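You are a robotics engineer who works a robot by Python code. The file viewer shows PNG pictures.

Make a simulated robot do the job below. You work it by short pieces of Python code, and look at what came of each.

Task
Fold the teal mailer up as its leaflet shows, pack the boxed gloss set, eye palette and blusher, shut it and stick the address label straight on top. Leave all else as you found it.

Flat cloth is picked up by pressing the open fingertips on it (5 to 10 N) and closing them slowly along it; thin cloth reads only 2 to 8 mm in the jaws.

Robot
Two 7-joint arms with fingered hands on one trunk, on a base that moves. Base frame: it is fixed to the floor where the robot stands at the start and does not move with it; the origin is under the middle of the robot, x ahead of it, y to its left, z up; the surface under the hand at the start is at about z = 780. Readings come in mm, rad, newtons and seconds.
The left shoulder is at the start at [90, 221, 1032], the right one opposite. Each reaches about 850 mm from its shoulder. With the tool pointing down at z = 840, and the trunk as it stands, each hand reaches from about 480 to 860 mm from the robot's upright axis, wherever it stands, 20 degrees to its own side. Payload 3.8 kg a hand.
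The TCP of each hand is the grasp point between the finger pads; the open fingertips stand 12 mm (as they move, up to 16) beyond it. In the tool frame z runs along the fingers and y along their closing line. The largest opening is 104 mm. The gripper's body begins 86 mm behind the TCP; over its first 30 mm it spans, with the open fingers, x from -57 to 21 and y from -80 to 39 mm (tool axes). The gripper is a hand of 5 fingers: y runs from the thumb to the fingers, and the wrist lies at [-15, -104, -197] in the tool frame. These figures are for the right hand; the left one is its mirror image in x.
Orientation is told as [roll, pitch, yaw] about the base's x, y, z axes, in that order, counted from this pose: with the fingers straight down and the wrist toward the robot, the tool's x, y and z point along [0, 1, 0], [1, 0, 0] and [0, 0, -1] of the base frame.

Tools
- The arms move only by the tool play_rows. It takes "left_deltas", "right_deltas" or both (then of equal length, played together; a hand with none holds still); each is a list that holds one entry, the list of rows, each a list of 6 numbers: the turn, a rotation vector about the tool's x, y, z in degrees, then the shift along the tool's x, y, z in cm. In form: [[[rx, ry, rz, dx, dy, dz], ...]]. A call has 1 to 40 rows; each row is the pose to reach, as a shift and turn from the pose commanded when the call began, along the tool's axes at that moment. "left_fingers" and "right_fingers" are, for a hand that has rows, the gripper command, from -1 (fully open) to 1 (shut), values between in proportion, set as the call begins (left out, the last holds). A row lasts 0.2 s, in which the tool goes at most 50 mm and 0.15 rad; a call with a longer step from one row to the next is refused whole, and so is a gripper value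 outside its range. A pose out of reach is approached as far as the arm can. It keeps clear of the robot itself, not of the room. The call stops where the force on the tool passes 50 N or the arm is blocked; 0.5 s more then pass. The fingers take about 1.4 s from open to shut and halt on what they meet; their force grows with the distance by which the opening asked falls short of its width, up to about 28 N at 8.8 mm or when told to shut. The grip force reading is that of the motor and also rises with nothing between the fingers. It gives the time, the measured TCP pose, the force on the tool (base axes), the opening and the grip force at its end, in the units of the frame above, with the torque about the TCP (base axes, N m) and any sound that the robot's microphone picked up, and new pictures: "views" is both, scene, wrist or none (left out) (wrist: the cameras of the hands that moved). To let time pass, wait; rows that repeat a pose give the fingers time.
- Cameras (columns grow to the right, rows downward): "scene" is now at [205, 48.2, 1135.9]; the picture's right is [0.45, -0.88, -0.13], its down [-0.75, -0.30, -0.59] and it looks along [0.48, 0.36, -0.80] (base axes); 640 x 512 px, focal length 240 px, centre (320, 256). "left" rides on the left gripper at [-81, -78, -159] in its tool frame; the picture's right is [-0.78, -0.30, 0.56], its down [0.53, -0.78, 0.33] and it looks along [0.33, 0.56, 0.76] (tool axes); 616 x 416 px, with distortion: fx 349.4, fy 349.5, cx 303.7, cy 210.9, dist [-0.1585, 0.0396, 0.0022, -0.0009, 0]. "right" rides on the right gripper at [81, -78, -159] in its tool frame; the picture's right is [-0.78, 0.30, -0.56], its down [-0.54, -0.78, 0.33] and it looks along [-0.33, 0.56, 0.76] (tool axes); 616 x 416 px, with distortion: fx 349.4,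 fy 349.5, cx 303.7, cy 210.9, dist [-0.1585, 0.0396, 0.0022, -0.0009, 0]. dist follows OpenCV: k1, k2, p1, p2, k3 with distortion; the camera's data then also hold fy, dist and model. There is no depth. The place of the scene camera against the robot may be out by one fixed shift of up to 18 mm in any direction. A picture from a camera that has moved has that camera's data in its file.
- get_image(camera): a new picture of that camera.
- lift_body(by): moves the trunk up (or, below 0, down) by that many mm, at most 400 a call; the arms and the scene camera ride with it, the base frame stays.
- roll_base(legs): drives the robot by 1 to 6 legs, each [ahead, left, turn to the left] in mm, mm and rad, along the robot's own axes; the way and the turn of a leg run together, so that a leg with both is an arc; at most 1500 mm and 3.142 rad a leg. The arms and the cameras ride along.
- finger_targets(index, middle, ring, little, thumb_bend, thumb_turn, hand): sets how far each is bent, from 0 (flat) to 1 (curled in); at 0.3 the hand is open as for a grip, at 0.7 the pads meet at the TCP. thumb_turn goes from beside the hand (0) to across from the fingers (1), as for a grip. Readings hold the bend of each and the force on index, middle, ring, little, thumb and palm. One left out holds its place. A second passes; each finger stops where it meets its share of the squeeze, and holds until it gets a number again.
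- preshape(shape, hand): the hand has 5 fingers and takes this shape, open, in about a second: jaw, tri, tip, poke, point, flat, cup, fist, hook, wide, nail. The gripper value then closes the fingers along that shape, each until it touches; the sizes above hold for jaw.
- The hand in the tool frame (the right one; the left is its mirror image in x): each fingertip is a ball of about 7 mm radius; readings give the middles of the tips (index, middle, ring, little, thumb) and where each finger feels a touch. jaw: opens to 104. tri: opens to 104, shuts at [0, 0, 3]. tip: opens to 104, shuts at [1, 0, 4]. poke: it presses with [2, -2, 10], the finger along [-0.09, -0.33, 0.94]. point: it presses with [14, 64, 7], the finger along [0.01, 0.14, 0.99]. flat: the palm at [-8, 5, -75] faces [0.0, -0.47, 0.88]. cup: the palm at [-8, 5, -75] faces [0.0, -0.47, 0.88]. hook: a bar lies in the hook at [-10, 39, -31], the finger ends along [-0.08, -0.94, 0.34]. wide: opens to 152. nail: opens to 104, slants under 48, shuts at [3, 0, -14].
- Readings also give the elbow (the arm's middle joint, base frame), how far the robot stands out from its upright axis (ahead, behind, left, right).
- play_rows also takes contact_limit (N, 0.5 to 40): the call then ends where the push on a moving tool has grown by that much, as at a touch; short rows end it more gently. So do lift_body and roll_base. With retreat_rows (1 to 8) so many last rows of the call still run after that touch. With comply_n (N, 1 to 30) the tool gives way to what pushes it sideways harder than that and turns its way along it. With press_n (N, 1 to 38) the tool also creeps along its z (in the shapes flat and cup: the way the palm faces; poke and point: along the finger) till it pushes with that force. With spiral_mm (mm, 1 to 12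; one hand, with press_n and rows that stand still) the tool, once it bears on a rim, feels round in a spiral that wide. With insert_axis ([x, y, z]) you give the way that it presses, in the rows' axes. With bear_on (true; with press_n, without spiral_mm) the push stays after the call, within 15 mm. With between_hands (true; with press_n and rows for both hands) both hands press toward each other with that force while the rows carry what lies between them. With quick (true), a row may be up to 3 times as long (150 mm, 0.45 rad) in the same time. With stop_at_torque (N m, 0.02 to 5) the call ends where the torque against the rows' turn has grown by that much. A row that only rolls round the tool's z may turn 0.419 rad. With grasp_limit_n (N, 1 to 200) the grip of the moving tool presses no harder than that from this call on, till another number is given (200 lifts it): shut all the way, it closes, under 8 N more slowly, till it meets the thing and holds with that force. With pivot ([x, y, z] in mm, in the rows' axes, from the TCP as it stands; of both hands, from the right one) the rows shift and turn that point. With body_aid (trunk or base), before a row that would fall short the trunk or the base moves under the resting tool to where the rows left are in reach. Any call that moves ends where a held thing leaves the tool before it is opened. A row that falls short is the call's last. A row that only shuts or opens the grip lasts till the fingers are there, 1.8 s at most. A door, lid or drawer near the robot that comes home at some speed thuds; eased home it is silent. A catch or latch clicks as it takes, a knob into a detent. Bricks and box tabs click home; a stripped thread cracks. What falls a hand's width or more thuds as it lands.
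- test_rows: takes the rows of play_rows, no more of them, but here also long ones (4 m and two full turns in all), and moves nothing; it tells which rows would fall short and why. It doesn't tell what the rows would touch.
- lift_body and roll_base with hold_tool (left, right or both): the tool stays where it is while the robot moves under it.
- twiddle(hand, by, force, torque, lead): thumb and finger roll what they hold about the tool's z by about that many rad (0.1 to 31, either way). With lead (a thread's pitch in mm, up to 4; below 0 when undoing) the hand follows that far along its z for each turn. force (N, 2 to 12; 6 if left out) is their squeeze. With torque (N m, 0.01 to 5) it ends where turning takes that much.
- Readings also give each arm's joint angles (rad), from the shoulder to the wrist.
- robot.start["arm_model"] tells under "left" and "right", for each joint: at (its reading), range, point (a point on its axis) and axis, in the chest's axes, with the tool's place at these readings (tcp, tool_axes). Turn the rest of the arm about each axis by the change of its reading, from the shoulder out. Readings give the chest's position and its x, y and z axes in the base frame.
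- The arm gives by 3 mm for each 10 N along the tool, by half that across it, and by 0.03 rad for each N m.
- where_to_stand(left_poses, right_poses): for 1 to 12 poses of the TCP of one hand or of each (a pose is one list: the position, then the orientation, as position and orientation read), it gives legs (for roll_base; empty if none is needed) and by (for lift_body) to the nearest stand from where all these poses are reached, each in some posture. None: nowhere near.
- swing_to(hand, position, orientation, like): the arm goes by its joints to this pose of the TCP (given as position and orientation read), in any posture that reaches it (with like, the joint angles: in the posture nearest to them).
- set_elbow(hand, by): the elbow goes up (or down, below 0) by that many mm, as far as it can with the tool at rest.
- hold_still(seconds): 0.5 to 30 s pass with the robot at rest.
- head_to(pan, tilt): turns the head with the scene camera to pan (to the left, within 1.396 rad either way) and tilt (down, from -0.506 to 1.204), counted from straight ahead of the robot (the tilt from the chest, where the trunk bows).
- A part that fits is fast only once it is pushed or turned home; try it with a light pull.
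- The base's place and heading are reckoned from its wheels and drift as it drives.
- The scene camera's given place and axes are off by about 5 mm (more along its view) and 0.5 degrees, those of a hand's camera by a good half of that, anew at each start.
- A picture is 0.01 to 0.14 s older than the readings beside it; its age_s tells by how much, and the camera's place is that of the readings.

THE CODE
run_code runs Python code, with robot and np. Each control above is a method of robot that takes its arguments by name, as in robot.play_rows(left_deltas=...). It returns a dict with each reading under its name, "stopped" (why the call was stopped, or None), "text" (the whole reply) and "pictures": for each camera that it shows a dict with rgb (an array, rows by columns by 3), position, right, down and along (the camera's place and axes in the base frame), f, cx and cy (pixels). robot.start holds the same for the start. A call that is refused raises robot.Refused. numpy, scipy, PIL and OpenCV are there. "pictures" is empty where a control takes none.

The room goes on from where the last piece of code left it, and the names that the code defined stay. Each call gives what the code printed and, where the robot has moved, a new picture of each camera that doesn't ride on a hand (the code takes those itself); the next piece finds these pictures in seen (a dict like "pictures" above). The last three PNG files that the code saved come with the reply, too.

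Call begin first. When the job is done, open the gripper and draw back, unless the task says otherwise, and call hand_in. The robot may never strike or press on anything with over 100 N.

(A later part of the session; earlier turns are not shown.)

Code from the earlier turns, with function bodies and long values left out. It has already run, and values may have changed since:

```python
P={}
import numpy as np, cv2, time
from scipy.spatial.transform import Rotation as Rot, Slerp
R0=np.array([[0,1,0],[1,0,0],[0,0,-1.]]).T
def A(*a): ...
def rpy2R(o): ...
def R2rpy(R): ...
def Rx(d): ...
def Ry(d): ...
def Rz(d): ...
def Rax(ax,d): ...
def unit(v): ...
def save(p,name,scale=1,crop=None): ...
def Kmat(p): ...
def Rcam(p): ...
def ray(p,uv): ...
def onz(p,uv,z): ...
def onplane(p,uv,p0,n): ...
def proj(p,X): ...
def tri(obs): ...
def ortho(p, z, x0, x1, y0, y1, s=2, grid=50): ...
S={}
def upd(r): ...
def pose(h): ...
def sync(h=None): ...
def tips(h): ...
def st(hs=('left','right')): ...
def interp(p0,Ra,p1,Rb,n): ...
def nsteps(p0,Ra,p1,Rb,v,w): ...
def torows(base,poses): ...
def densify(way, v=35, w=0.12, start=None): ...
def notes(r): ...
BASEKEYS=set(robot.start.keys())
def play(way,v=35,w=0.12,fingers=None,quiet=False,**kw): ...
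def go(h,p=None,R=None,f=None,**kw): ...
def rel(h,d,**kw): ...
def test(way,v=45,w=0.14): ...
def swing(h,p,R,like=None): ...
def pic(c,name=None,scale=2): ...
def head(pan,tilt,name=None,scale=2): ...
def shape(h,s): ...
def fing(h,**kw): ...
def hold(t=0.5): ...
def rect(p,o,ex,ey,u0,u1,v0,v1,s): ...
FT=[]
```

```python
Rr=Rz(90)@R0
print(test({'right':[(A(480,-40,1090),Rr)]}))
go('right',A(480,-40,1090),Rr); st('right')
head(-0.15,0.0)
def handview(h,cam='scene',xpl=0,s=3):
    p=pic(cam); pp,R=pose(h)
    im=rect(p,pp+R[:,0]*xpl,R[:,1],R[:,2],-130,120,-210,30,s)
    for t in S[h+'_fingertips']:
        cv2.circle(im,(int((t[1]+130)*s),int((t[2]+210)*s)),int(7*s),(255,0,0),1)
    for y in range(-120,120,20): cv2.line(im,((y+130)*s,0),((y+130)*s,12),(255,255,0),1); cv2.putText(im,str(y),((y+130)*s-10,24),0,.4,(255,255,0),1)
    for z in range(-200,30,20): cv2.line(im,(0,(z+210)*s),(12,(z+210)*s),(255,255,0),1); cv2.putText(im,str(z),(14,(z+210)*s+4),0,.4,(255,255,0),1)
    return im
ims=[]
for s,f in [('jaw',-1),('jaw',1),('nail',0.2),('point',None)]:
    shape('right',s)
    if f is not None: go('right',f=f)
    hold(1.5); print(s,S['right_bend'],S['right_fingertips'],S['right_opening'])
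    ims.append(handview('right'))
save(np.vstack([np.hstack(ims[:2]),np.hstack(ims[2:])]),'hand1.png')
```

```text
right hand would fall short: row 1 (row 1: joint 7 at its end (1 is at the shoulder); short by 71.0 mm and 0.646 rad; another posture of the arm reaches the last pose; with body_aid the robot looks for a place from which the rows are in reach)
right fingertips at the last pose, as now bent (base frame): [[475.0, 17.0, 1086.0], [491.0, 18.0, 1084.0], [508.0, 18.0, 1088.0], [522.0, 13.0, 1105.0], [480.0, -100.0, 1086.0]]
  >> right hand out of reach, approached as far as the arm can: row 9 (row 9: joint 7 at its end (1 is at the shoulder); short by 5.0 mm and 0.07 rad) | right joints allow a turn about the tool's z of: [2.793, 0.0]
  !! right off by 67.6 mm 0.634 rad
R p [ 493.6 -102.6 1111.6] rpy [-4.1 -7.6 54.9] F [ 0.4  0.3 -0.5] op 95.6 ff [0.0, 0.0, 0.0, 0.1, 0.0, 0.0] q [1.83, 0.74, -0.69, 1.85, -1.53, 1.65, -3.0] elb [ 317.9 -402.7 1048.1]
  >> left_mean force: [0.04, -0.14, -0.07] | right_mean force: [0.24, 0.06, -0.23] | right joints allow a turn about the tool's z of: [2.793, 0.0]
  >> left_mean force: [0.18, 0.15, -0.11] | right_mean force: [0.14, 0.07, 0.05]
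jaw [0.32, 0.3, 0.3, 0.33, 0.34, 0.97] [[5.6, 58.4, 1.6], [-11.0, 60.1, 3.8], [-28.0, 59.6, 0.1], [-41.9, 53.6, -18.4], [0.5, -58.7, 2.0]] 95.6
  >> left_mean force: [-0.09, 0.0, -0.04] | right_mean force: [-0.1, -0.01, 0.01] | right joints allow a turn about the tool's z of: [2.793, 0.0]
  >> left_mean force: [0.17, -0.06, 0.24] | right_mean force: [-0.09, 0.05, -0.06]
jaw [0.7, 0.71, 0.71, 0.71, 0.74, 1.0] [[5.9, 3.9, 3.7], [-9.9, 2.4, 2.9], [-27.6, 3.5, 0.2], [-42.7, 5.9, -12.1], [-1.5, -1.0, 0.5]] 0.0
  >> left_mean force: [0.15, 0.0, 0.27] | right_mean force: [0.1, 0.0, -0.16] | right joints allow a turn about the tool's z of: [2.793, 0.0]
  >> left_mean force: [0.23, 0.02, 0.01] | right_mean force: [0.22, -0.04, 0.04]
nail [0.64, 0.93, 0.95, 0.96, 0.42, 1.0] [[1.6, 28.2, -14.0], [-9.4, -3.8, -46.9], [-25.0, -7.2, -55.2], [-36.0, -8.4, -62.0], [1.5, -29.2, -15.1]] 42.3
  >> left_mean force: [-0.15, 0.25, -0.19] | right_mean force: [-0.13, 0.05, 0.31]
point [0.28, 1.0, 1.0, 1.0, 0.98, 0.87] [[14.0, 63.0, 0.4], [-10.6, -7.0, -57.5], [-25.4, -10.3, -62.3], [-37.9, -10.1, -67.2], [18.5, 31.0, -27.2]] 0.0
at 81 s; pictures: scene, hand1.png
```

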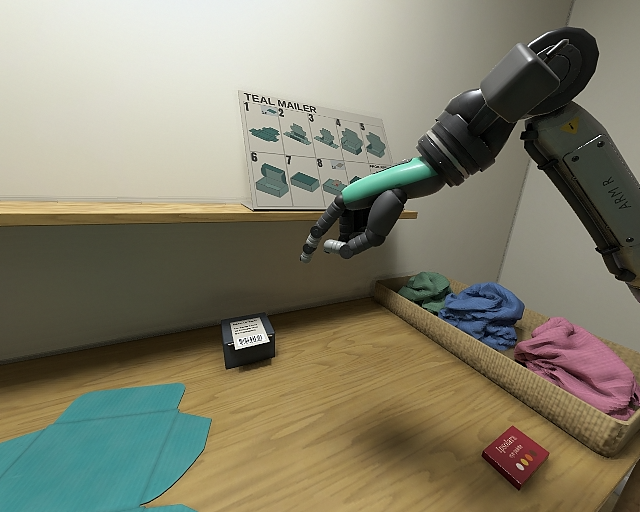

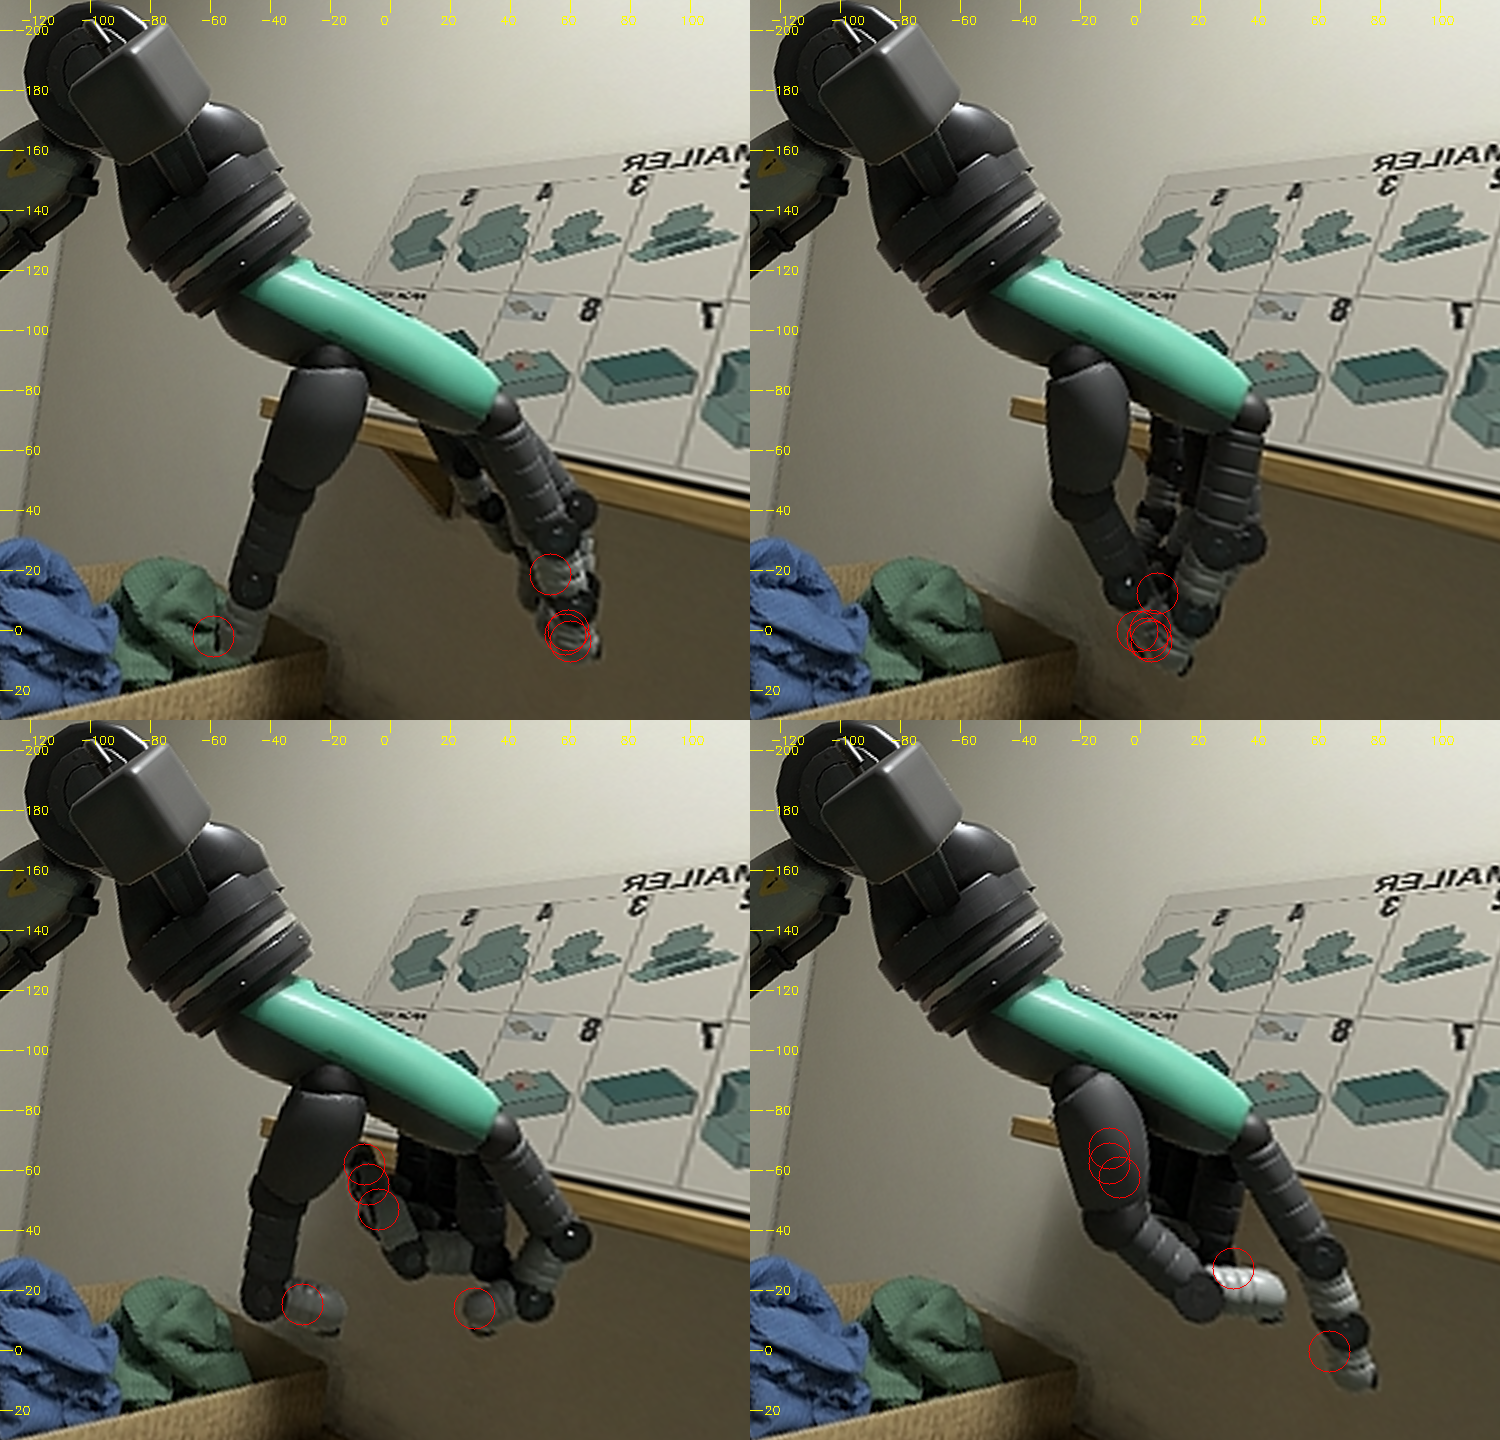

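```python
lib3=r'''
AM=robot.start['arm_model']
from scipy.optimize import least_squares
def rodr(a,t):
    K=np.array([[0,-a[2],a[1]],[a[2],0,-a[0]],[-a[1],a[0],0]]); return np.eye(3)+np.sin(t)*K+(1-np.cos(t))*K@K
_M={h:dict(at=np.array(AM[h]['at']),pt=np.array(AM[h]['point']),ax=np.array([unit(a) for a in AM[h]['axis']]),tcp=np.array(AM[h]['tcp']),Rt=np.array(AM[h]['tool_axes']).T,rg=np.array(AM[h]['range'])) for h in('left','right')}
def chest(): return np.array(S['chest position'],float),np.array(S['chest axes'],float).T
def fk(h,q,ch=None,full=False):
    m=_M[h]; cp,cR=ch or chest(); R=cR.copy(); t=cp.copy(); pts=[]; axs=[]
    for i in range(7):
        pts.append(R@m['pt'][i]+t); axs.append(R@m['ax'][i])
        Ri=rodr(m['ax'][i],q[i]-m['at'][i]); t=t+R@(m['pt'][i]-Ri@m['pt'][i]); R=R@Ri
    p=R@m['tcp']+t; Rt=R@m['Rt']
    return (p,Rt,np.array(pts),np.array(axs)) if full else (p,Rt)
def ik(h,p,R,q0,ch=None,margin=0.05,iters=60,center=0.0):
    m=_M[h]; lo=m['rg'][:,0]+margin; hi=m['rg'][:,1]-margin; q=np.clip(np.array(q0,float),lo,hi); mid=(lo+hi)/2
    for it in range(iters):
        pp,RR,pts,axs=fk(h,q,ch,True)
        e=np.r_[(p-pp)/300,Rot.from_matrix(R@RR.T).as_rotvec()]
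        if np.linalg.norm(e)<2e-4 and (center==0 or it>25): break
        J=np.vstack([np.cross(axs,pp-pts).T/300,axs.T])
        free=np.ones(7,bool)
        for k in range(3):
            Jf=J*free; Ji=Jf.T@np.linalg.inv(Jf@Jf.T+1e-3*np.eye(6)); dq=Ji@e
            if center and it<25:
                g=-((q-mid)/((hi-lo)/2))**5*center*free; dq+=g-Ji@(Jf@g)
            bad=((q<=lo+1e-6)&(dq<0))|((q>=hi-1e-6)&(dq>0))
            if not (bad&free).any(): break
            free&=~bad
        n=np.abs(dq).max()
        if n>0.4: dq*=0.4/n
        q=np.clip(q+dq,lo,hi)
    pp,RR=fk(h,q,ch)
    return q,np.linalg.norm(p-pp),Rot.from_matrix(R@RR.T).magnitude()
def margin(h,q):
    rg=_M[h]['rg']; return float(np.min(np.minimum(q-rg[:,0],rg[:,1]-q)))
def iks(h,p,R,ch=None,n=16,seed=0):
    rng=np.random.default_rng(seed); out=[]
    for i in range(n):
        q0=np.array([rng.uniform(0.3,2.3),rng.uniform(0.2,1.4),rng.uniform(-1.3,1.3),rng.uniform(.8,2),rng.uniform(-2.5,2.5),rng.uniform(-1.8,1.8),rng.uniform(-2.5,2.5)])
        q,e,er=ik(h,np.array(p,float),R,q0,ch,center=0.3)
        if e<1 and er<0.01: out.append(q)
    return sorted(out,key=lambda q:-margin(h,q))
'''
open('lib3.py','w').write(lib3); exec(lib3)
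for h in ['left','right']:
    p,R,pts,axs=fk(h,S[h+'_joint angles'],full=True); print(p,pose(h)[0],np.degrees(R2rpy(R)),pts[3],S[h+'_elbow'])
cp,cR=chest()
for d in [480,560,640]:
  ch=(cp+A(-6,0,0),cR)
  for h,sg in [('right',1),('left',-1)]:
    for yaw in [-45,0,45,90,135]:
        sols=iks(h,A(d,-60*sg,790),Rz(yaw*sg)@R0,ch,n=10)
        txt=''
        for fam in (1,-1):
            ss=[q for q in sols if q[5]*fam>0 and q[2]*sg<0.8]
            if ss: q=ss[0]; txt+=' | m%.2f %s elb %s'%(margin(h,q),np.round(q,1).tolist(),np.round(fk(h,q,ch,True)[2][3]).tolist())
        print(d,h,yaw*sg,txt)
```

```text
[ 388.8  468.  1062. ] [ 388.7  467.6 1062.3] [-0.1 -0.  -0. ] [126.  506.5 971.4] [127.2, 506.0, 972.8]
[ 494.9 -102.4 1111.6] [ 493.9 -101.7 1111.2] [-4.1 -7.7 54.8] [ 320.9 -402.9 1046.7] [317.2, -401.5, 1047.9]
480 right -45  | m0.38 [2.2, 0.4, -2.0, 2.0, -1.8, 1.6, -0.7] elb [356.0, -298.0, 1115.0]
480 right 0  | m0.28 [1.7, 0.8, -1.6, 2.2, -2.4, 1.5, -1.6] elb [316.0, -399.0, 996.0] | m0.14 [0.5, -0.0, -0.5, 2.2, -0.2, -1.9, 0.4] elb [181.0, -203.0, 754.0]
480 right 45  | m0.34 [1.5, 0.9, -1.3, 2.2, -2.1, 1.1, -2.7] elb [272.0, -440.0, 971.0] | m0.34 [0.7, 0.4, -0.5, 2.2, 0.7, -1.6, 0.0] elb [222.0, -324.0, 792.0]
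480 right 90  | m0.59 [1.9, 0.9, -1.7, 1.9, -1.2, 0.9, 2.4] elb [297.0, -424.0, 1032.0] | m0.64 [1.2, 0.8, -1.0, 1.9, 1.6, -1.3, -0.6] elb [281.0, -403.0, 911.0]
480 right 135  | m0.61 [1.9, 0.6, -1.7, 1.5, -0.9, 1.4, 1.6] elb [342.0, -363.0, 1026.0] | m0.49 [1.7, 0.6, -1.4, 1.5, 2.1, -1.5, -1.5] elb [338.0, -363.0, 985.0]
480 left 45 
480 left 0  | m0.05 [0.5, -0.1, -0.4, 2.2, 2.8, 1.8, -2.9] elb [162.0, 165.0, 753.0] | m0.14 [0.5, -0.0, -0.5, 2.2, -0.2, -1.9, 0.4] elb [182.0, 203.0, 754.0]
480 left -45  | m0.16 [-0.7, 2.4, 0.8, 2.2, -1.9, 0.5, -2.3] elb [286.0, 401.0, 1146.0] | m0.34 [0.7, 0.4, -0.5, 2.2, 0.7, -1.6, 0.0] elb [222.0, 324.0, 792.0]
480 left -90  | m0.50 [1.0, 0.6, -0.7, 1.9, 1.4, -1.5, -0.7] elb [272.0, 373.0, 863.0]
480 left -135 
560 right -45  | m0.41 [2.1, 0.3, -2.0, 1.7, -1.9, 1.6, -1.0] elb [365.0, -290.0, 1088.0] | m0.05 [0.8, -0.3, -0.4, 1.7, -0.7, -2.0, 0.9] elb [237.0, -124.0, 799.0]
560 right 0  | m0.57 [1.9, 0.7, -1.7, 1.9, -2.3, 1.3, -1.7] elb [333.0, -378.0, 1028.0] | m0.24 [0.8, 0.1, -0.5, 1.9, 0.0, -1.8, 0.5] elb [247.0, -232.0, 786.0]
560 right 45  | m0.20 [1.8, 0.8, -1.6, 1.9, -1.9, 0.9, -2.8] elb [307.0, -412.0, 1010.0] | m0.66 [1.6, 0.8, -1.3, 1.9, 1.2, -1.0, 0.3] elb [302.0, -410.0, 971.0]
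560 right 90  | m0.81 [1.9, 0.7, -1.8, 1.5, -1.0, 1.0, 2.2] elb [331.0, -381.0, 1037.0] | m0.81 [1.6, 0.7, -1.3, 1.5, 1.8, -1.2, -0.8] elb [325.0, -378.0, 967.0]
560 right 135  | m0.46 [1.9, 0.4, -1.7, 1.0, -0.9, 1.5, 1.4] elb [368.0, -298.0, 1026.0] | m0.34 [1.7, 0.4, -1.4, 1.0, 2.0, -1.7, -1.7] elb [365.0, -298.0, 987.0]
560 left 45  | m0.06 [0.8, -0.3, -0.4, 1.7, 2.4, 1.9, -2.3] elb [231.0, 113.0, 800.0] | m0.05 [0.8, -0.3, -0.4, 1.7, -0.7, -2.0, 0.9] elb [237.0, 124.0, 799.0]
560 left 0  | m0.05 [-1.1, 2.5, 1.2, 1.9, -2.2, 1.2, -1.6] elb [335.0, 370.0, 1071.0] | m0.24 [0.8, 0.1, -0.5, 1.9, 0.0, -1.8, 0.5] elb [247.0, 233.0, 787.0]
560 left -45  | m0.09 [-0.8, 2.5, 0.9, 1.9, -1.6, 0.5, -2.7] elb [313.0, 382.0, 1121.0] | m0.44 [0.9, 0.3, -0.5, 1.9, 0.7, -1.6, -0.1] elb [265.0, 299.0, 812.0]
560 left -90  | m0.46 [1.2, 0.4, -0.7, 1.5, 1.4, -1.6, -0.8] elb [311.0, 329.0, 878.0]
560 left -135 
640 right -45  | m0.48 [2.0, 0.2, -1.9, 1.3, -2.0, 1.5, -1.2] elb [374.0, -261.0, 1063.0] | m0.13 [1.1, -0.2, -0.5, 1.3, -0.4, -1.9, 1.1] elb [304.0, -156.0, 846.0]
640 right 0  | m0.69 [1.9, 0.5, -1.7, 1.6, -2.2, 1.2, -1.9] elb [351.0, -345.0, 1030.0] | m0.54 [2.1, 0.5, -2.0, 1.6, 1.1, -1.0, 1.3] elb [352.0, -329.0, 1088.0]
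640 right 45  | m0.09 [1.1, 0.2, -0.5, 1.5, -2.4, 1.4, 2.9] elb [309.0, -280.0, 851.0] | m1.02 [1.6, 0.6, -1.4, 1.5, 1.3, -1.0, 0.1] elb [334.0, -367.0, 977.0]
640 right 90  | m0.82 [1.9, 0.4, -1.7, 1.0, -0.9, 1.1, 2.0] elb [364.0, -313.0, 1025.0] | m0.66 [1.6, 0.4, -1.2, 1.0, 1.7, -1.3, -1.1] elb [358.0, -306.0, 965.0]
640 right 135 
640 left 45  | m0.06 [1.0, -0.3, -0.3, 1.3, 2.5, 1.8, -2.2] elb [284.0, 116.0, 843.0] | m0.13 [1.1, -0.2, -0.5, 1.3, -0.4, -1.9, 1.1] elb [304.0, 156.0, 846.0]
640 left 0  | m0.40 [1.0, 0.1, -0.5, 1.6, 0.1, -1.6, 0.5] elb [296.0, 234.0, 827.0]
640 left -45  | m0.09 [1.1, 0.2, -0.5, 1.5, -2.4, 1.4, 2.9] elb [309.0, 280.0, 851.0] | m0.52 [1.1, 0.2, -0.4, 1.5, 0.7, -1.5, -0.3] elb [306.0, 263.0, 842.0]
640 left -90  | m0.31 [1.3, 0.1, -0.4, 1.0, 1.0, -1.7, -1.1] elb [347.0, 239.0, 899.0]
640 left -135
at 81 s; pictures: none, as the robot has not moved
```

```python
shape('right','jaw')
r=upd(robot.roll_base(legs=[[-226,77,0],[0,0,0.288]])); notes(r); print(S['robot x, y, heading'],r['stopped'])
lib4=r'''
TH=0.288
RW=Rot.from_euler('z',-TH).as_matrix()   # base -> table axes
def cvt_pic(p):
    p=dict(p)
    for k in('position','right','down','along'): p[k]=RW@np.array(p[k],float)
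    return p
def upd(r):
    for k,v in r.items():
        if k in('pictures','text'): continue
        if k.endswith(('_position','_wrist_force','_mean force','_ft_torque','_elbow')) or k=='chest position': v=RW@np.array(v,float)
        elif k.endswith('_orientation'): v=R2rpy(RW@rpy2R(v))
        elif k=='chest axes': v=np.array(v,float)@RW.T
        S[k]=v
    S['text']=r.get('text'); S['stopped']=r.get('stopped'); S['last']=r
    return r
def swing(h,p,R,like=None):
    kw={} if like is None else {'like':[float(x) for x in like]}
    r=upd(robot.swing_to(hand=h,position=[float(x) for x in RW.T@np.array(p,float)],orientation=[float(x) for x in R2rpy(RW.T@R)],**kw)); sync(h); notes(r); return r
SCOFF=np.zeros(3)
def fixpic(p,c):
    p=cvt_pic(p)
    if c=='scene':
        p['raw_position']=p['position'].copy(); p['position']=p['position']+SCOFF
    return p
def pic(c,name=None,scale=2):
    p=fixpic(robot.get_image(camera=c)['pictures'][c],c)
    if name:
        P[name]=p
        if scale: save(p,name+'.png',scale)
    return p
def head(pan,tilt,name=None,scale=2):
    r=upd(robot.head_to(pan=pan,tilt=tilt)); p=fixpic(r['pictures']['scene'],'scene')
    if name:
        P[name]=p
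        if scale: save(p,name+'.png',scale)
    return p
def notes(r):
    t=r.get('text','')
    ex=[l for l in t.split('\n') if l.split(':')[0] not in BASEKEYS and 'mean force' not in l and 'joints allow a turn' not in l and not l.startswith('stopped')]
    ex=[l for l in ex if l.strip() and not l.startswith('at ')]
    if ex: print('  >>',' | '.join(ex)[:900])
'''
open('lib4.py','w').write(lib4); exec(lib4)
hold(0.5); sync(); st(); print(S['chest position'],S['stands out'])
QH=[1.6,0.7,-1.3,1.7,1.3,-1.1,0.1]
for h,sg in [('right',1),('left',-1)]:
    tp=A(370,135-200*sg,1020); tR=Rz(45*sg)@R0
    q,e,er=ik(h,tp,tR,QH); print(h,np.round(q,2).tolist(),e,er)
    q0=np.array(S[h+'_joint angles'])
    for t in np.linspace(0,1,6):
        p,R,pts,_=fk(h,q0+(q-q0)*t,full=True); print('  ',p,pts[3],pts[5])
head(0,0.6,'a1')
```

```text
[-218.7, 78.6, 0.277] None
L p [ 201.   602.2 1062.3] rpy [-0.1  0.  -0.5] F [-0.3 -0.3  0.1] op 103.8 ff [0.1, 0.1, 0.1, 0.0, 0.1, 0.0] q [0.52, 1.27, 0.8, 1.95, 1.44, -2.0, 0.18] elb [-65.  642.8 974.7]
R p [ 300.9   29.  1111.8] rpy [-4.  -7.7 54.5] F [-0.6 -0.4 -1. ] op 103.8 ff [0.1, 0.0, 0.1, 0.1, 0.1, 0.0] q [1.83, 0.74, -0.69, 1.85, -1.54, 1.64, -3.01] elb [ 126.9 -265.3 1043.8]
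[-140.   135.5 1042.2] [570.0, 386.0, 569.0, 483.0]
right [1.88, 0.98, -1.05, 1.7, 1.69, -1.46, -0.04] 0.00018911648732356122 5.685998426308325e-07
   [ 301.2   30.1 1112. ] [ 125.3 -269.3 1047. ] [ 226.4  -76.3 1294. ]
   [ 221.4  132.6 1235. ] [ 116.8 -279.3 1047.9] [ 244.8  -85.  1281.1]
   [ 268.5   81.9 1401.1] [ 107.8 -289.  1048.6] [ 262.5  -96.8 1266.8]
   [ 438.5  -30.8 1385.7] [  98.3 -298.4 1049. ] [ 278.9 -111.6 1251.4]
   [ 504.6  -77.8 1180.6] [  88.3 -307.4 1049.1] [ 293.8 -129.2 1234.8]
   [ 370.  -65. 1020.] [  77.8 -316.1 1049. ] [ 306.7 -149.5 1217.2]
left [1.87, 1.0, -1.05, 1.71, 1.69, -1.46, -0.04] 0.0002705785489869046 9.271056720372266e-07
   [ 198.7  601.2 1062.5] [-63.8 641.4 971.9] [  94.4  617.  1259.7]
   [ 249.1  556.4 1045.4] [-32.4 634.2 965.8] [ 148.8  605.2 1239.2]
   [ 293.3  498.8 1036.3] [  1.6 624.6 970.3] [ 202.   573.1 1226.5]
   [ 327.5  435.9 1032. ] [ 34.2 613.1 986.3] [ 247.8  525.2 1221. ]
   [ 351.7  377.7 1027.6] [  61.3  600.5 1013.1] [ 282.7  470.3 1219.1]
   [ 370.  335. 1020.] [  79.2  587.6 1048.8] [ 306.8  419.4 1217.3]
at 86 s; pictures: scene, a1.png
```

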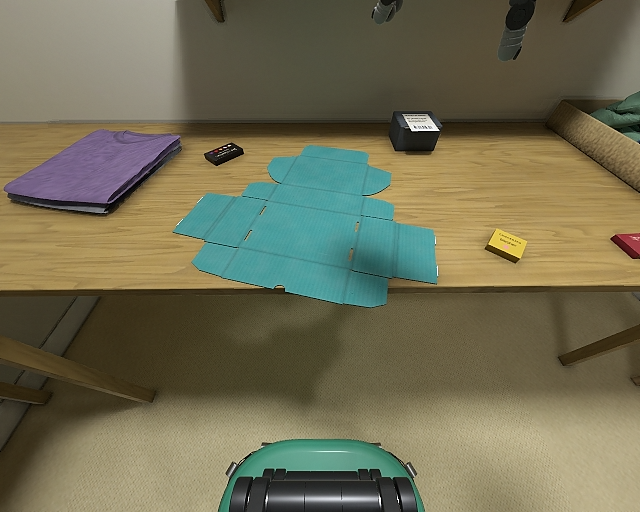

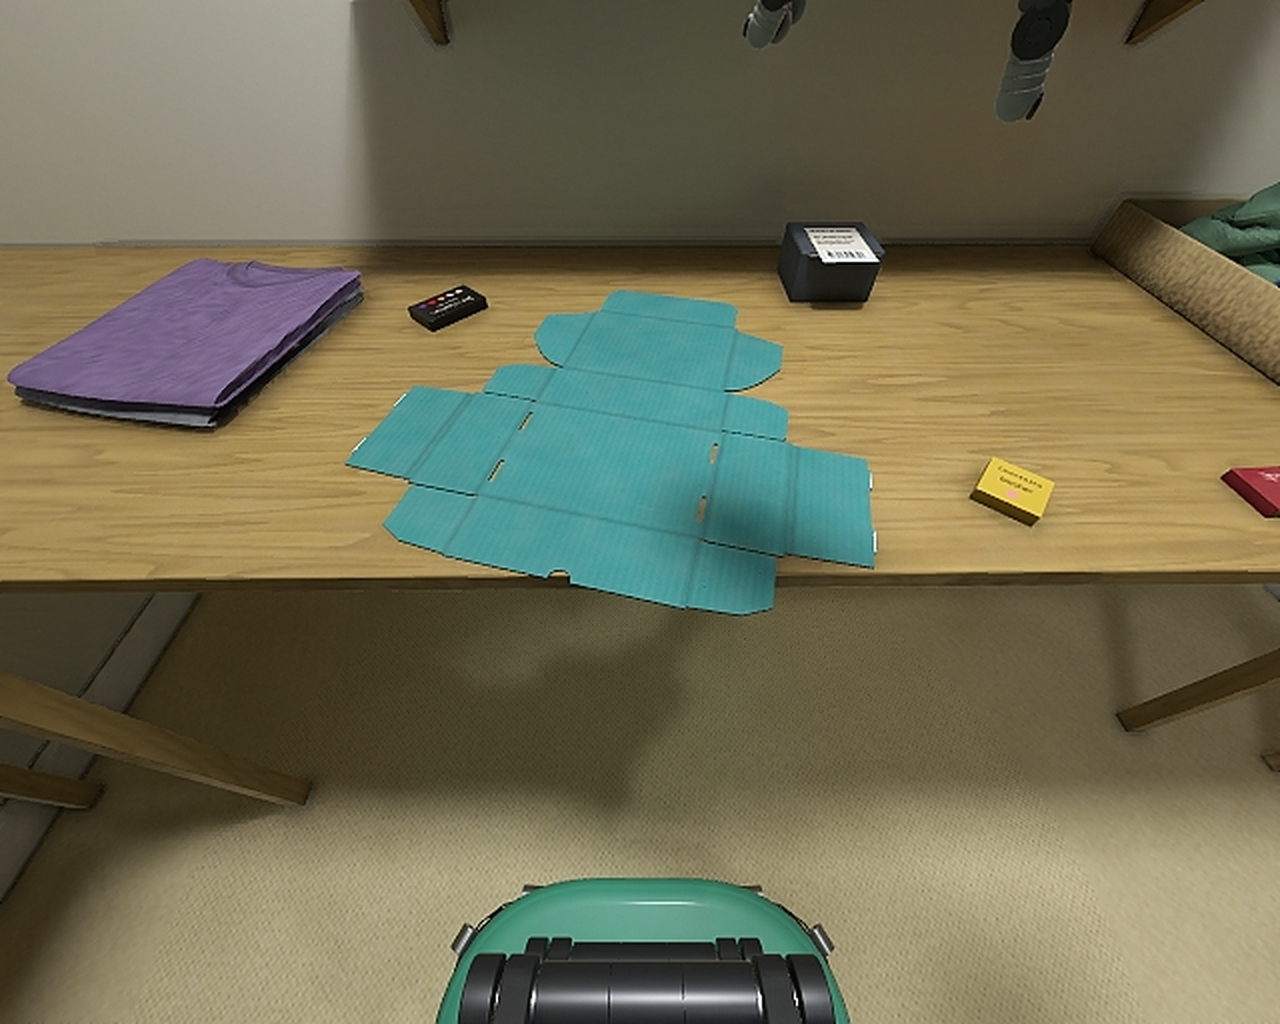

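```python
for h,sg in [('left',-1),('right',1)]:
    tp=A(400,150-200*sg,1000); tR=Rz(45*sg)@R0
    q,e,er=ik(h,tp,tR,QH)
    try: swing(h,tp,tR,like=q)
    except robot.Refused as ex: print(h,ex)
    st(h)
pic('left','bl',0); pic('right','br',0); pic('scene','bs',0)
save(np.vstack([P['bl']['rgb'],P['br']['rgb']]),'w.png',1.5)
```

```text
L p [399.6 349.1 999.4] rpy [ -0.3  -0.1 -44.7] F [-0.8  0.9  0. ] op 103.8 ff [0.0, 0.0, 0.1, 0.1, 0.0, 0.0] q [1.81, 0.96, -1.01, 1.61, 1.65, -1.45, -0.12] elb [  88.9  578.6 1034.9]
R p [400.  -50.6 999.9] rpy [ 0.1  0.1 44.7] F [0.2 0.6 0.2] op 103.8 ff [0.0, 0.0, 0.0, 0.1, 0.0, 0.0] q [1.79, 0.88, -1.0, 1.61, 1.6, -1.45, -0.07] elb [ 101.6 -296.7 1034.5]
at 94 s; pictures: scene, w.png
```

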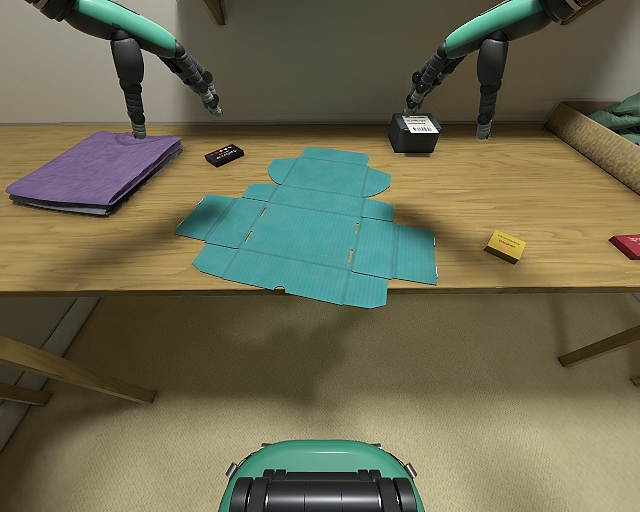

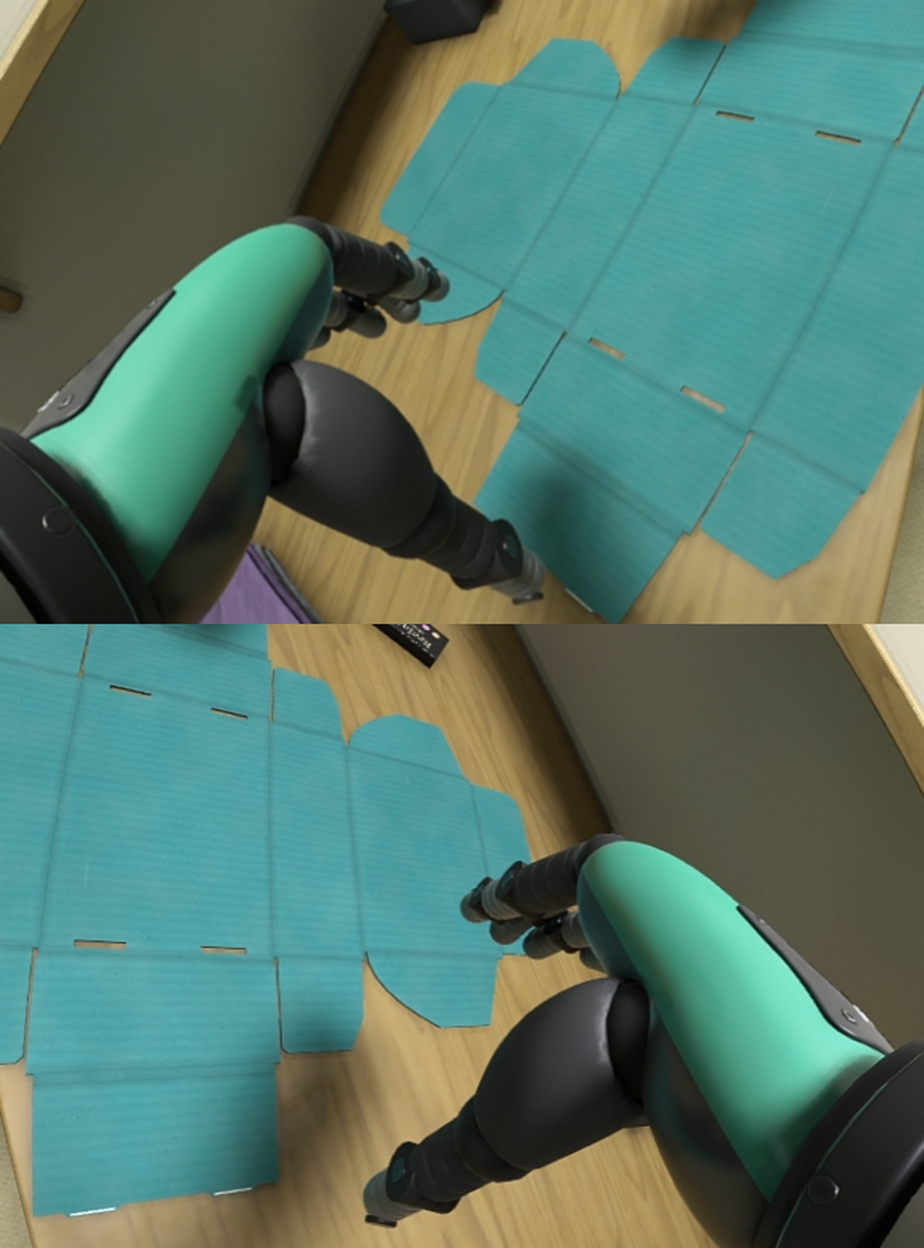

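```python
shape('right','poke'); hold(1); print(S['right_fingertips'])
Rr=Rz(45)@R0
def touch(h,d=(0,0,-30),lim=2.5,v=2.0,**kw):
    r=rel(h,d,v=v,contact_limit=lim,**kw); return r
res=[]
for xy in [(480,-70),(400,130)]:
    go('right',A(*xy,850),Rr); go('right',A(*xy,805),Rr)
    r=touch('right',(0,0,-30)); hold(0.5); st('right'); print('tip',tips('right')[0],S['right_mean force'])
    rel('right',(0,0,60))
```

```text
[[2.7, -1.2, 3.4], [-8.8, -4.3, -46.5], [-24.9, -7.0, -54.9], [-36.8, -8.0, -60.9], [6.1, -2.7, -40.3]]
  >> right_touch: [[5.5, 3.0, 9.9], -, -, -, -]
  >> right_touch: [[5.9, 3.9, 10.9], -, -, -, -]
R p [480.5 -69.4 791.2] rpy [-0.2 -0.1 45.4] F [ 0.5 -1.2  1.4] op 0.0 ff [1.3, 0.0, 0.0, 0.1, 0.0, 0.0] q [1.49, 0.78, -1.13, 1.32, 1.5, -1.06, -0.38] elb [ 114.1 -273.8  963. ]
tip [480.3 -67.6 788.8] [-0.6 -0.3  0.9]
  !! right off by 3.6 mm 0.007 rad
  >> right_touch: [[4.7, 3.5, 11.6], -, -, -, -]
  >> right_touch: [[5.0, 2.6, 10.2], -, -, -, -]
R p [397.  129.6 794.7] rpy [-0.2  0.1 44.9] F [-0.1  0.   1.5] op 0.0 ff [1.2, 0.0, 0.0, 0.0, 0.0, 0.0] q [1.52, 0.57, -1.27, 1.68, 1.13, -1.09, 0.29] elb [ 145.  -218.3  954.3]
tip [395.9 131.9 791.6] [-0.6 -0.6  1.5]
  !! right off by 3.4 mm 0.000 rad
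at 109 s; pictures: scene
```

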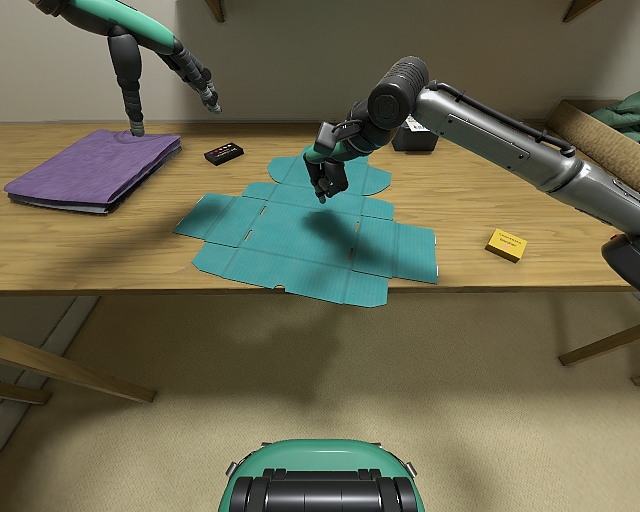

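```python
ZT=781.0; ZB=783.6
go('right',A(400,-50,980),Rz(45)@R0); shape('right','jaw')
CAL=[]
def grab():
    hold(0.5)
    for c in ['left','right','scene']:
        p=pic(c); p['cam']=c; CAL.append(p)
for (pl,Rl),(pr,Rr_) in [((A(420,400,930),Rz(-15)@R0),(A(420,-80,930),Rz(15)@R0)),
                        ((A(480,340,940),Rz(-80)@R0),(A(480,-40,940),Rz(80)@R0)),
                        ((A(520,330,960),Rz(-40)@Ry(15)@R0),(A(520,-20,960),Rz(40)@Ry(15)@R0)),
                        ((A(400,420,960),Rz(-60)@Ry(-15)@R0),(A(400,-130,960),Rz(60)@Ry(-15)@R0)),
                        ((A(330,380,1000),Rz(-45)@R0),(A(330,-90,1000),Rz(45)@R0))]:
    play({'left':[(pl,Rl)],'right':[(pr,Rr_)]}); grab()
st()
ims=[ortho(p,ZB,200,900,-250,650,0.7) for p in CAL if p['cam']!='scene']+[ortho(CAL[2],ZB,200,900,-250,650,0.7),ortho(CAL[-1],ZB,200,900,-250,650,0.7)]
save(np.vstack([np.hstack(ims[i:i+4]) for i in (0,4,8)]),'cal.png',0.65)
```

```text
!! right off by 5.2 mm 0.007 rad
L p [ 329.   378.9 1001.5] rpy [  0.1   0.1 -45.3] F [-0.1 -0.4  0.1] op 103.8 ff [0.0, 0.1, 0.1, 0.0, 0.1, 0.0] q [1.72, 1.21, -0.92, 1.87, 1.75, -1.44, -0.09] elb [  28.7  620.1 1035. ]
R p [ 328.4  -90.4 1000.3] rpy [-0.  -0.1 44.6] F [-0.5 -0.2  1.4] op 97.0 ff [0.0, 0.1, 0.1, 0.0, 0.0, 0.0] q [1.71, 1.15, -0.92, 1.89, 1.71, -1.44, -0.04] elb [  33.3 -344.6 1033.8]
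at 127 s; pictures: scene, cal.png
```

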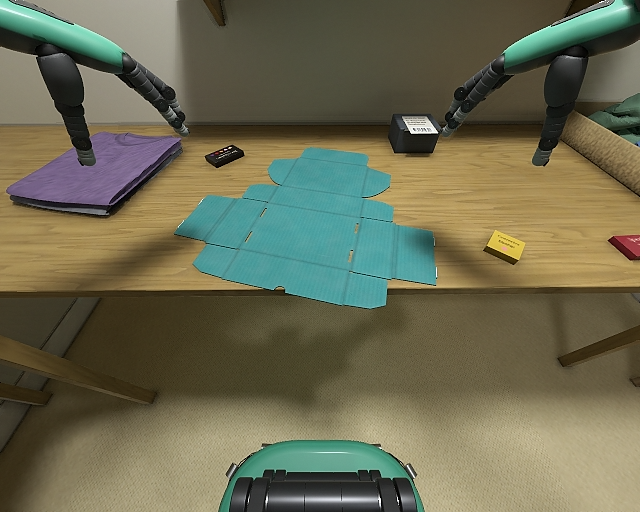

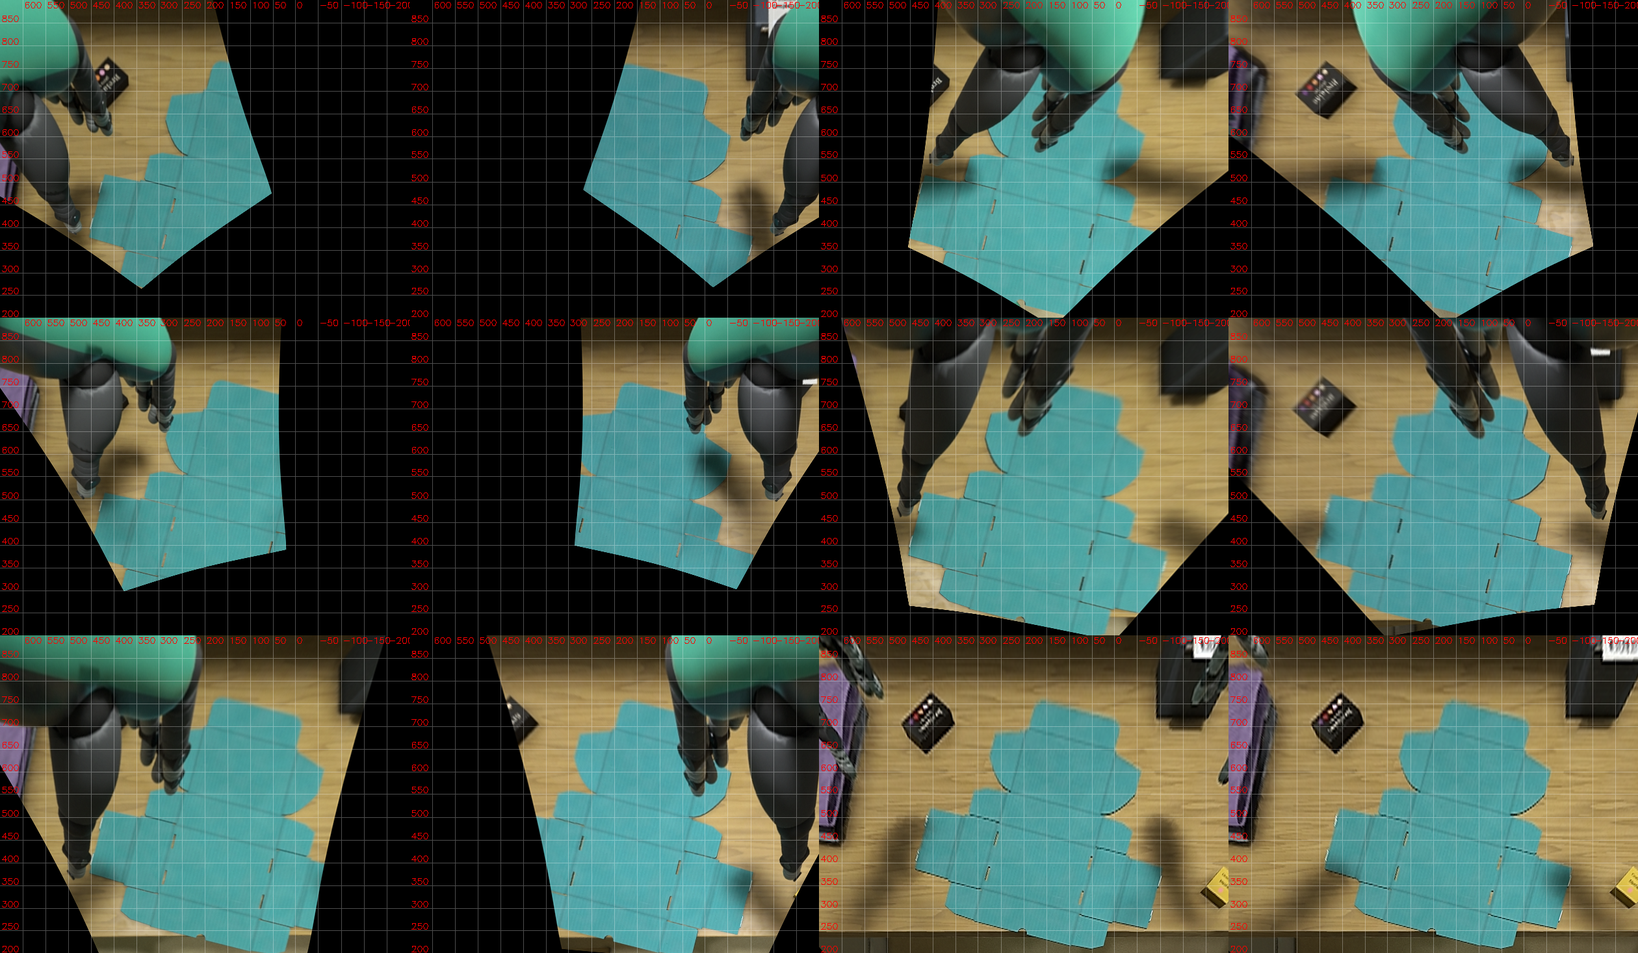

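```python
X0,X1,Y0,Y1,SS=180,820,-150,540,2
def tealch(p):
    im=ortho(p,ZB,X0,X1,Y0,Y1,SS,grid=0).astype(np.float32)
    s=im.sum(2)+1
    t=(im[...,2]-im[...,0])/s
    valid=s>110
    return cv2.GaussianBlur(np.clip(t,-0.1,0.15),(0,0),1.5),valid
ALL=list(CAL)
for k,c in(('bl','left'),('br','right')):
    p=dict(P[k]); p['cam']=c; ALL.append(p)
T=[tealch(p) for p in ALL]
ref=T[14][0]
pts=cv2.goodFeaturesToTrack(ref,80,0.05,25,blockSize=15).reshape(-1,2)
obs=[]
W=26; SR=40
for j,(u,v) in enumerate(pts.astype(int)):
    if min(u,v)<W+SR or u>ref.shape[1]-W-SR-1 or v>ref.shape[0]-W-SR-1: continue
    if T[14][1][v-W:v+W+1,u-W:u+W+1].mean()<0.9: continue
    tp=ref[v-W:v+W+1,u-W:u+W+1]
    for i,(t,val) in enumerate(T):
        sub=t[v-W-SR:v+W+SR+1,u-W-SR:u+W+SR+1]
        m=cv2.matchTemplate(sub,tp,cv2.TM_CCOEFF_NORMED); _,mx,_,(a,b)=cv2.minMaxLoc(m)
        if mx<0.85 or min(a,b)<1 or max(a,b)>2*SR-1: continue
        uu,vv=u+a-SR,v+b-SR
        if val[vv-W:vv+W+1,uu-W:uu+W+1].mean()<0.9: continue
        da=0.5*(m[b,a-1]-m[b,a+1])/(m[b,a-1]-2*mx+m[b,a+1]); db=0.5*(m[b-1,a]-m[b+1,a])/(m[b-1,a]-2*mx+m[b+1,a])
        X=A(X1-(vv+db+.5)/SS,Y1-(uu+da+.5)/SS,ZB)
        obs.append((i,j,proj(ALL[i],X),X))
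print(len(obs),np.bincount([o[0] for o in obs]))
def corr(p,c6):
    p=dict(p); Rc=Rcam(p); Rn=Rc@Rot.from_rotvec(c6[3:]/1000).as_matrix()
    p['position']=p['position']+Rc@c6[:3]; p['right'],p['down'],p['along']=Rn.T; return p
cams=['left','right','scene']
oi=np.array([o[0] for o in obs]); oj=np.array([o[1] for o in obs]); ouv=np.array([o[2] for o in obs])
def resid(x,ret=False):
    XY=np.zeros((len(obs),2))
    for i,p in enumerate(ALL):
        k=cams.index(p['cam']); m=oi==i
        if m.any(): XY[m]=onz(corr(p,x[6*k:6*k+6]),ouv[m],ZB)[:,:2]
    r=np.zeros_like(XY)
    for j in np.unique(oj):
        m=oj==j; r[m]=XY[m]-XY[m].mean(0)
    if ret: return r
    return np.r_[r.ravel(),x[:12]/np.array([3,3,3,5,5,5]*2)*2,x[12:]/np.array([12,12,12,9,9,9])*2]
print(np.sqrt((resid(np.zeros(18),True)**2).mean()))
sol=least_squares(resid,np.zeros(18),loss='soft_l1',f_scale=1.0)
r=resid(sol.x,True); print(sol.x.reshape(3,6),np.sqrt((r**2).mean()),np.median(np.abs(r)))
for i,p in enumerate(ALL): print(p['cam'],r[oi==i].mean(0),r[oi==i].std(0))
```

```text
491 [13 12 43 25 24 42 11 13 42 31 26 43 37 34 43 25 27]
4.6583696152309715
[[  0.5   1.1   0.1  -0.5   4.4   0.3]
 [  2.5   1.   -0.   -2.1  -0.8  -0.3]
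 [ -3.7   9.7 -22.6   1.7  -1.7  -3.5]] 2.1762771442867055 0.44615507348601113
left [ 0.9 -0.4] [0.7 0.3]
right [0.1 0. ] [0.7 1.4]
scene [ 0.1 -0.1] [0.8 2.4]
left [ 0.1 -0.4] [1.4 5. ]
right [0.2 0.1] [0.8 1.1]
scene [-0.1 -0.7] [1.2 4.6]
left [-0.3  0.6] [0.7 0.3]
right [ 0.  -0.8] [0.8 0.6]
scene [0.1 1.1] [1.1 3.9]
left [0.4 0.8] [0.6 1.5]
right [ 0.2 -0.1] [2.8 1.1]
scene [-0.2  0.2] [0.9 2.7]
left [-0.6 -0.2] [1.9 4. ]
right [-0.1 -1.1] [0.8 2.5]
scene [-0.2  0. ] [0.6 1.2]
left [ 0.1 -0.2] [0.7 0.7]
right [0.1 0.8] [0.7 0.5]
at 127 s; pictures: none, as the robot has not moved
```

```python
CC=sol.x.reshape(3,6).copy()
SCOFF=Rcam(ALL[14])@CC[2,:3]; print(SCOFF); CC[2,:3]=0
def fixpic(p,c):
    p=cvt_pic(p)
    if c=='scene': p['position']=p['position']+SCOFF
    p=corr(p,CC[cams.index(c)]); p['cam']=c
    return p
pl=pic('left'); pr=pic('right'); ps=pic('scene')
# blank frame guess
def frame(c,ang):
    Rb=Rz(ang); return np.array(c,float),Rb
def boxview(p,c,ang,z,x0,x1,y0,y1,s=2,grid=20):
    Rb=Rz(ang)
    im=rect(p,A(c[0],c[1],z),-Rb[:,1],-Rb[:,0],-y1,-y0,-x1,-x0,s)
    ov=im.copy()
    for x in range(int(np.ceil(x0/grid)*grid),int(x1),grid):
        r=int((x1-x)*s); cv2.line(ov,(0,r),(im.shape[1],r),(255,255,255),1)
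        for q in(im,ov): cv2.putText(q,str(x),(2,r-2),0,.4,(255,0,0),1)
    for y in range(int(np.ceil(y0/grid)*grid),int(y1),grid):
        cc=int((y1-y)*s); cv2.line(ov,(cc,0),(cc,im.shape[0]),(255,255,255),1)
        for q in(im,ov): cv2.putText(q,str(y),(cc-10,12),0,.35,(255,0,0),1)
    return cv2.addWeighted(im,.8,ov,.2,0)
save(boxview(pl,(378,182),-14.5,ZB,-170,390,-290,290,2.5),'m1.png')
save(boxview(pr,(378,182),-14.5,ZB,-170,390,-290,290,2.5),'m2.png')
```

```text
[-21.8   3.9  11.4]
at 130 s; pictures: m1.png, m2.png
```

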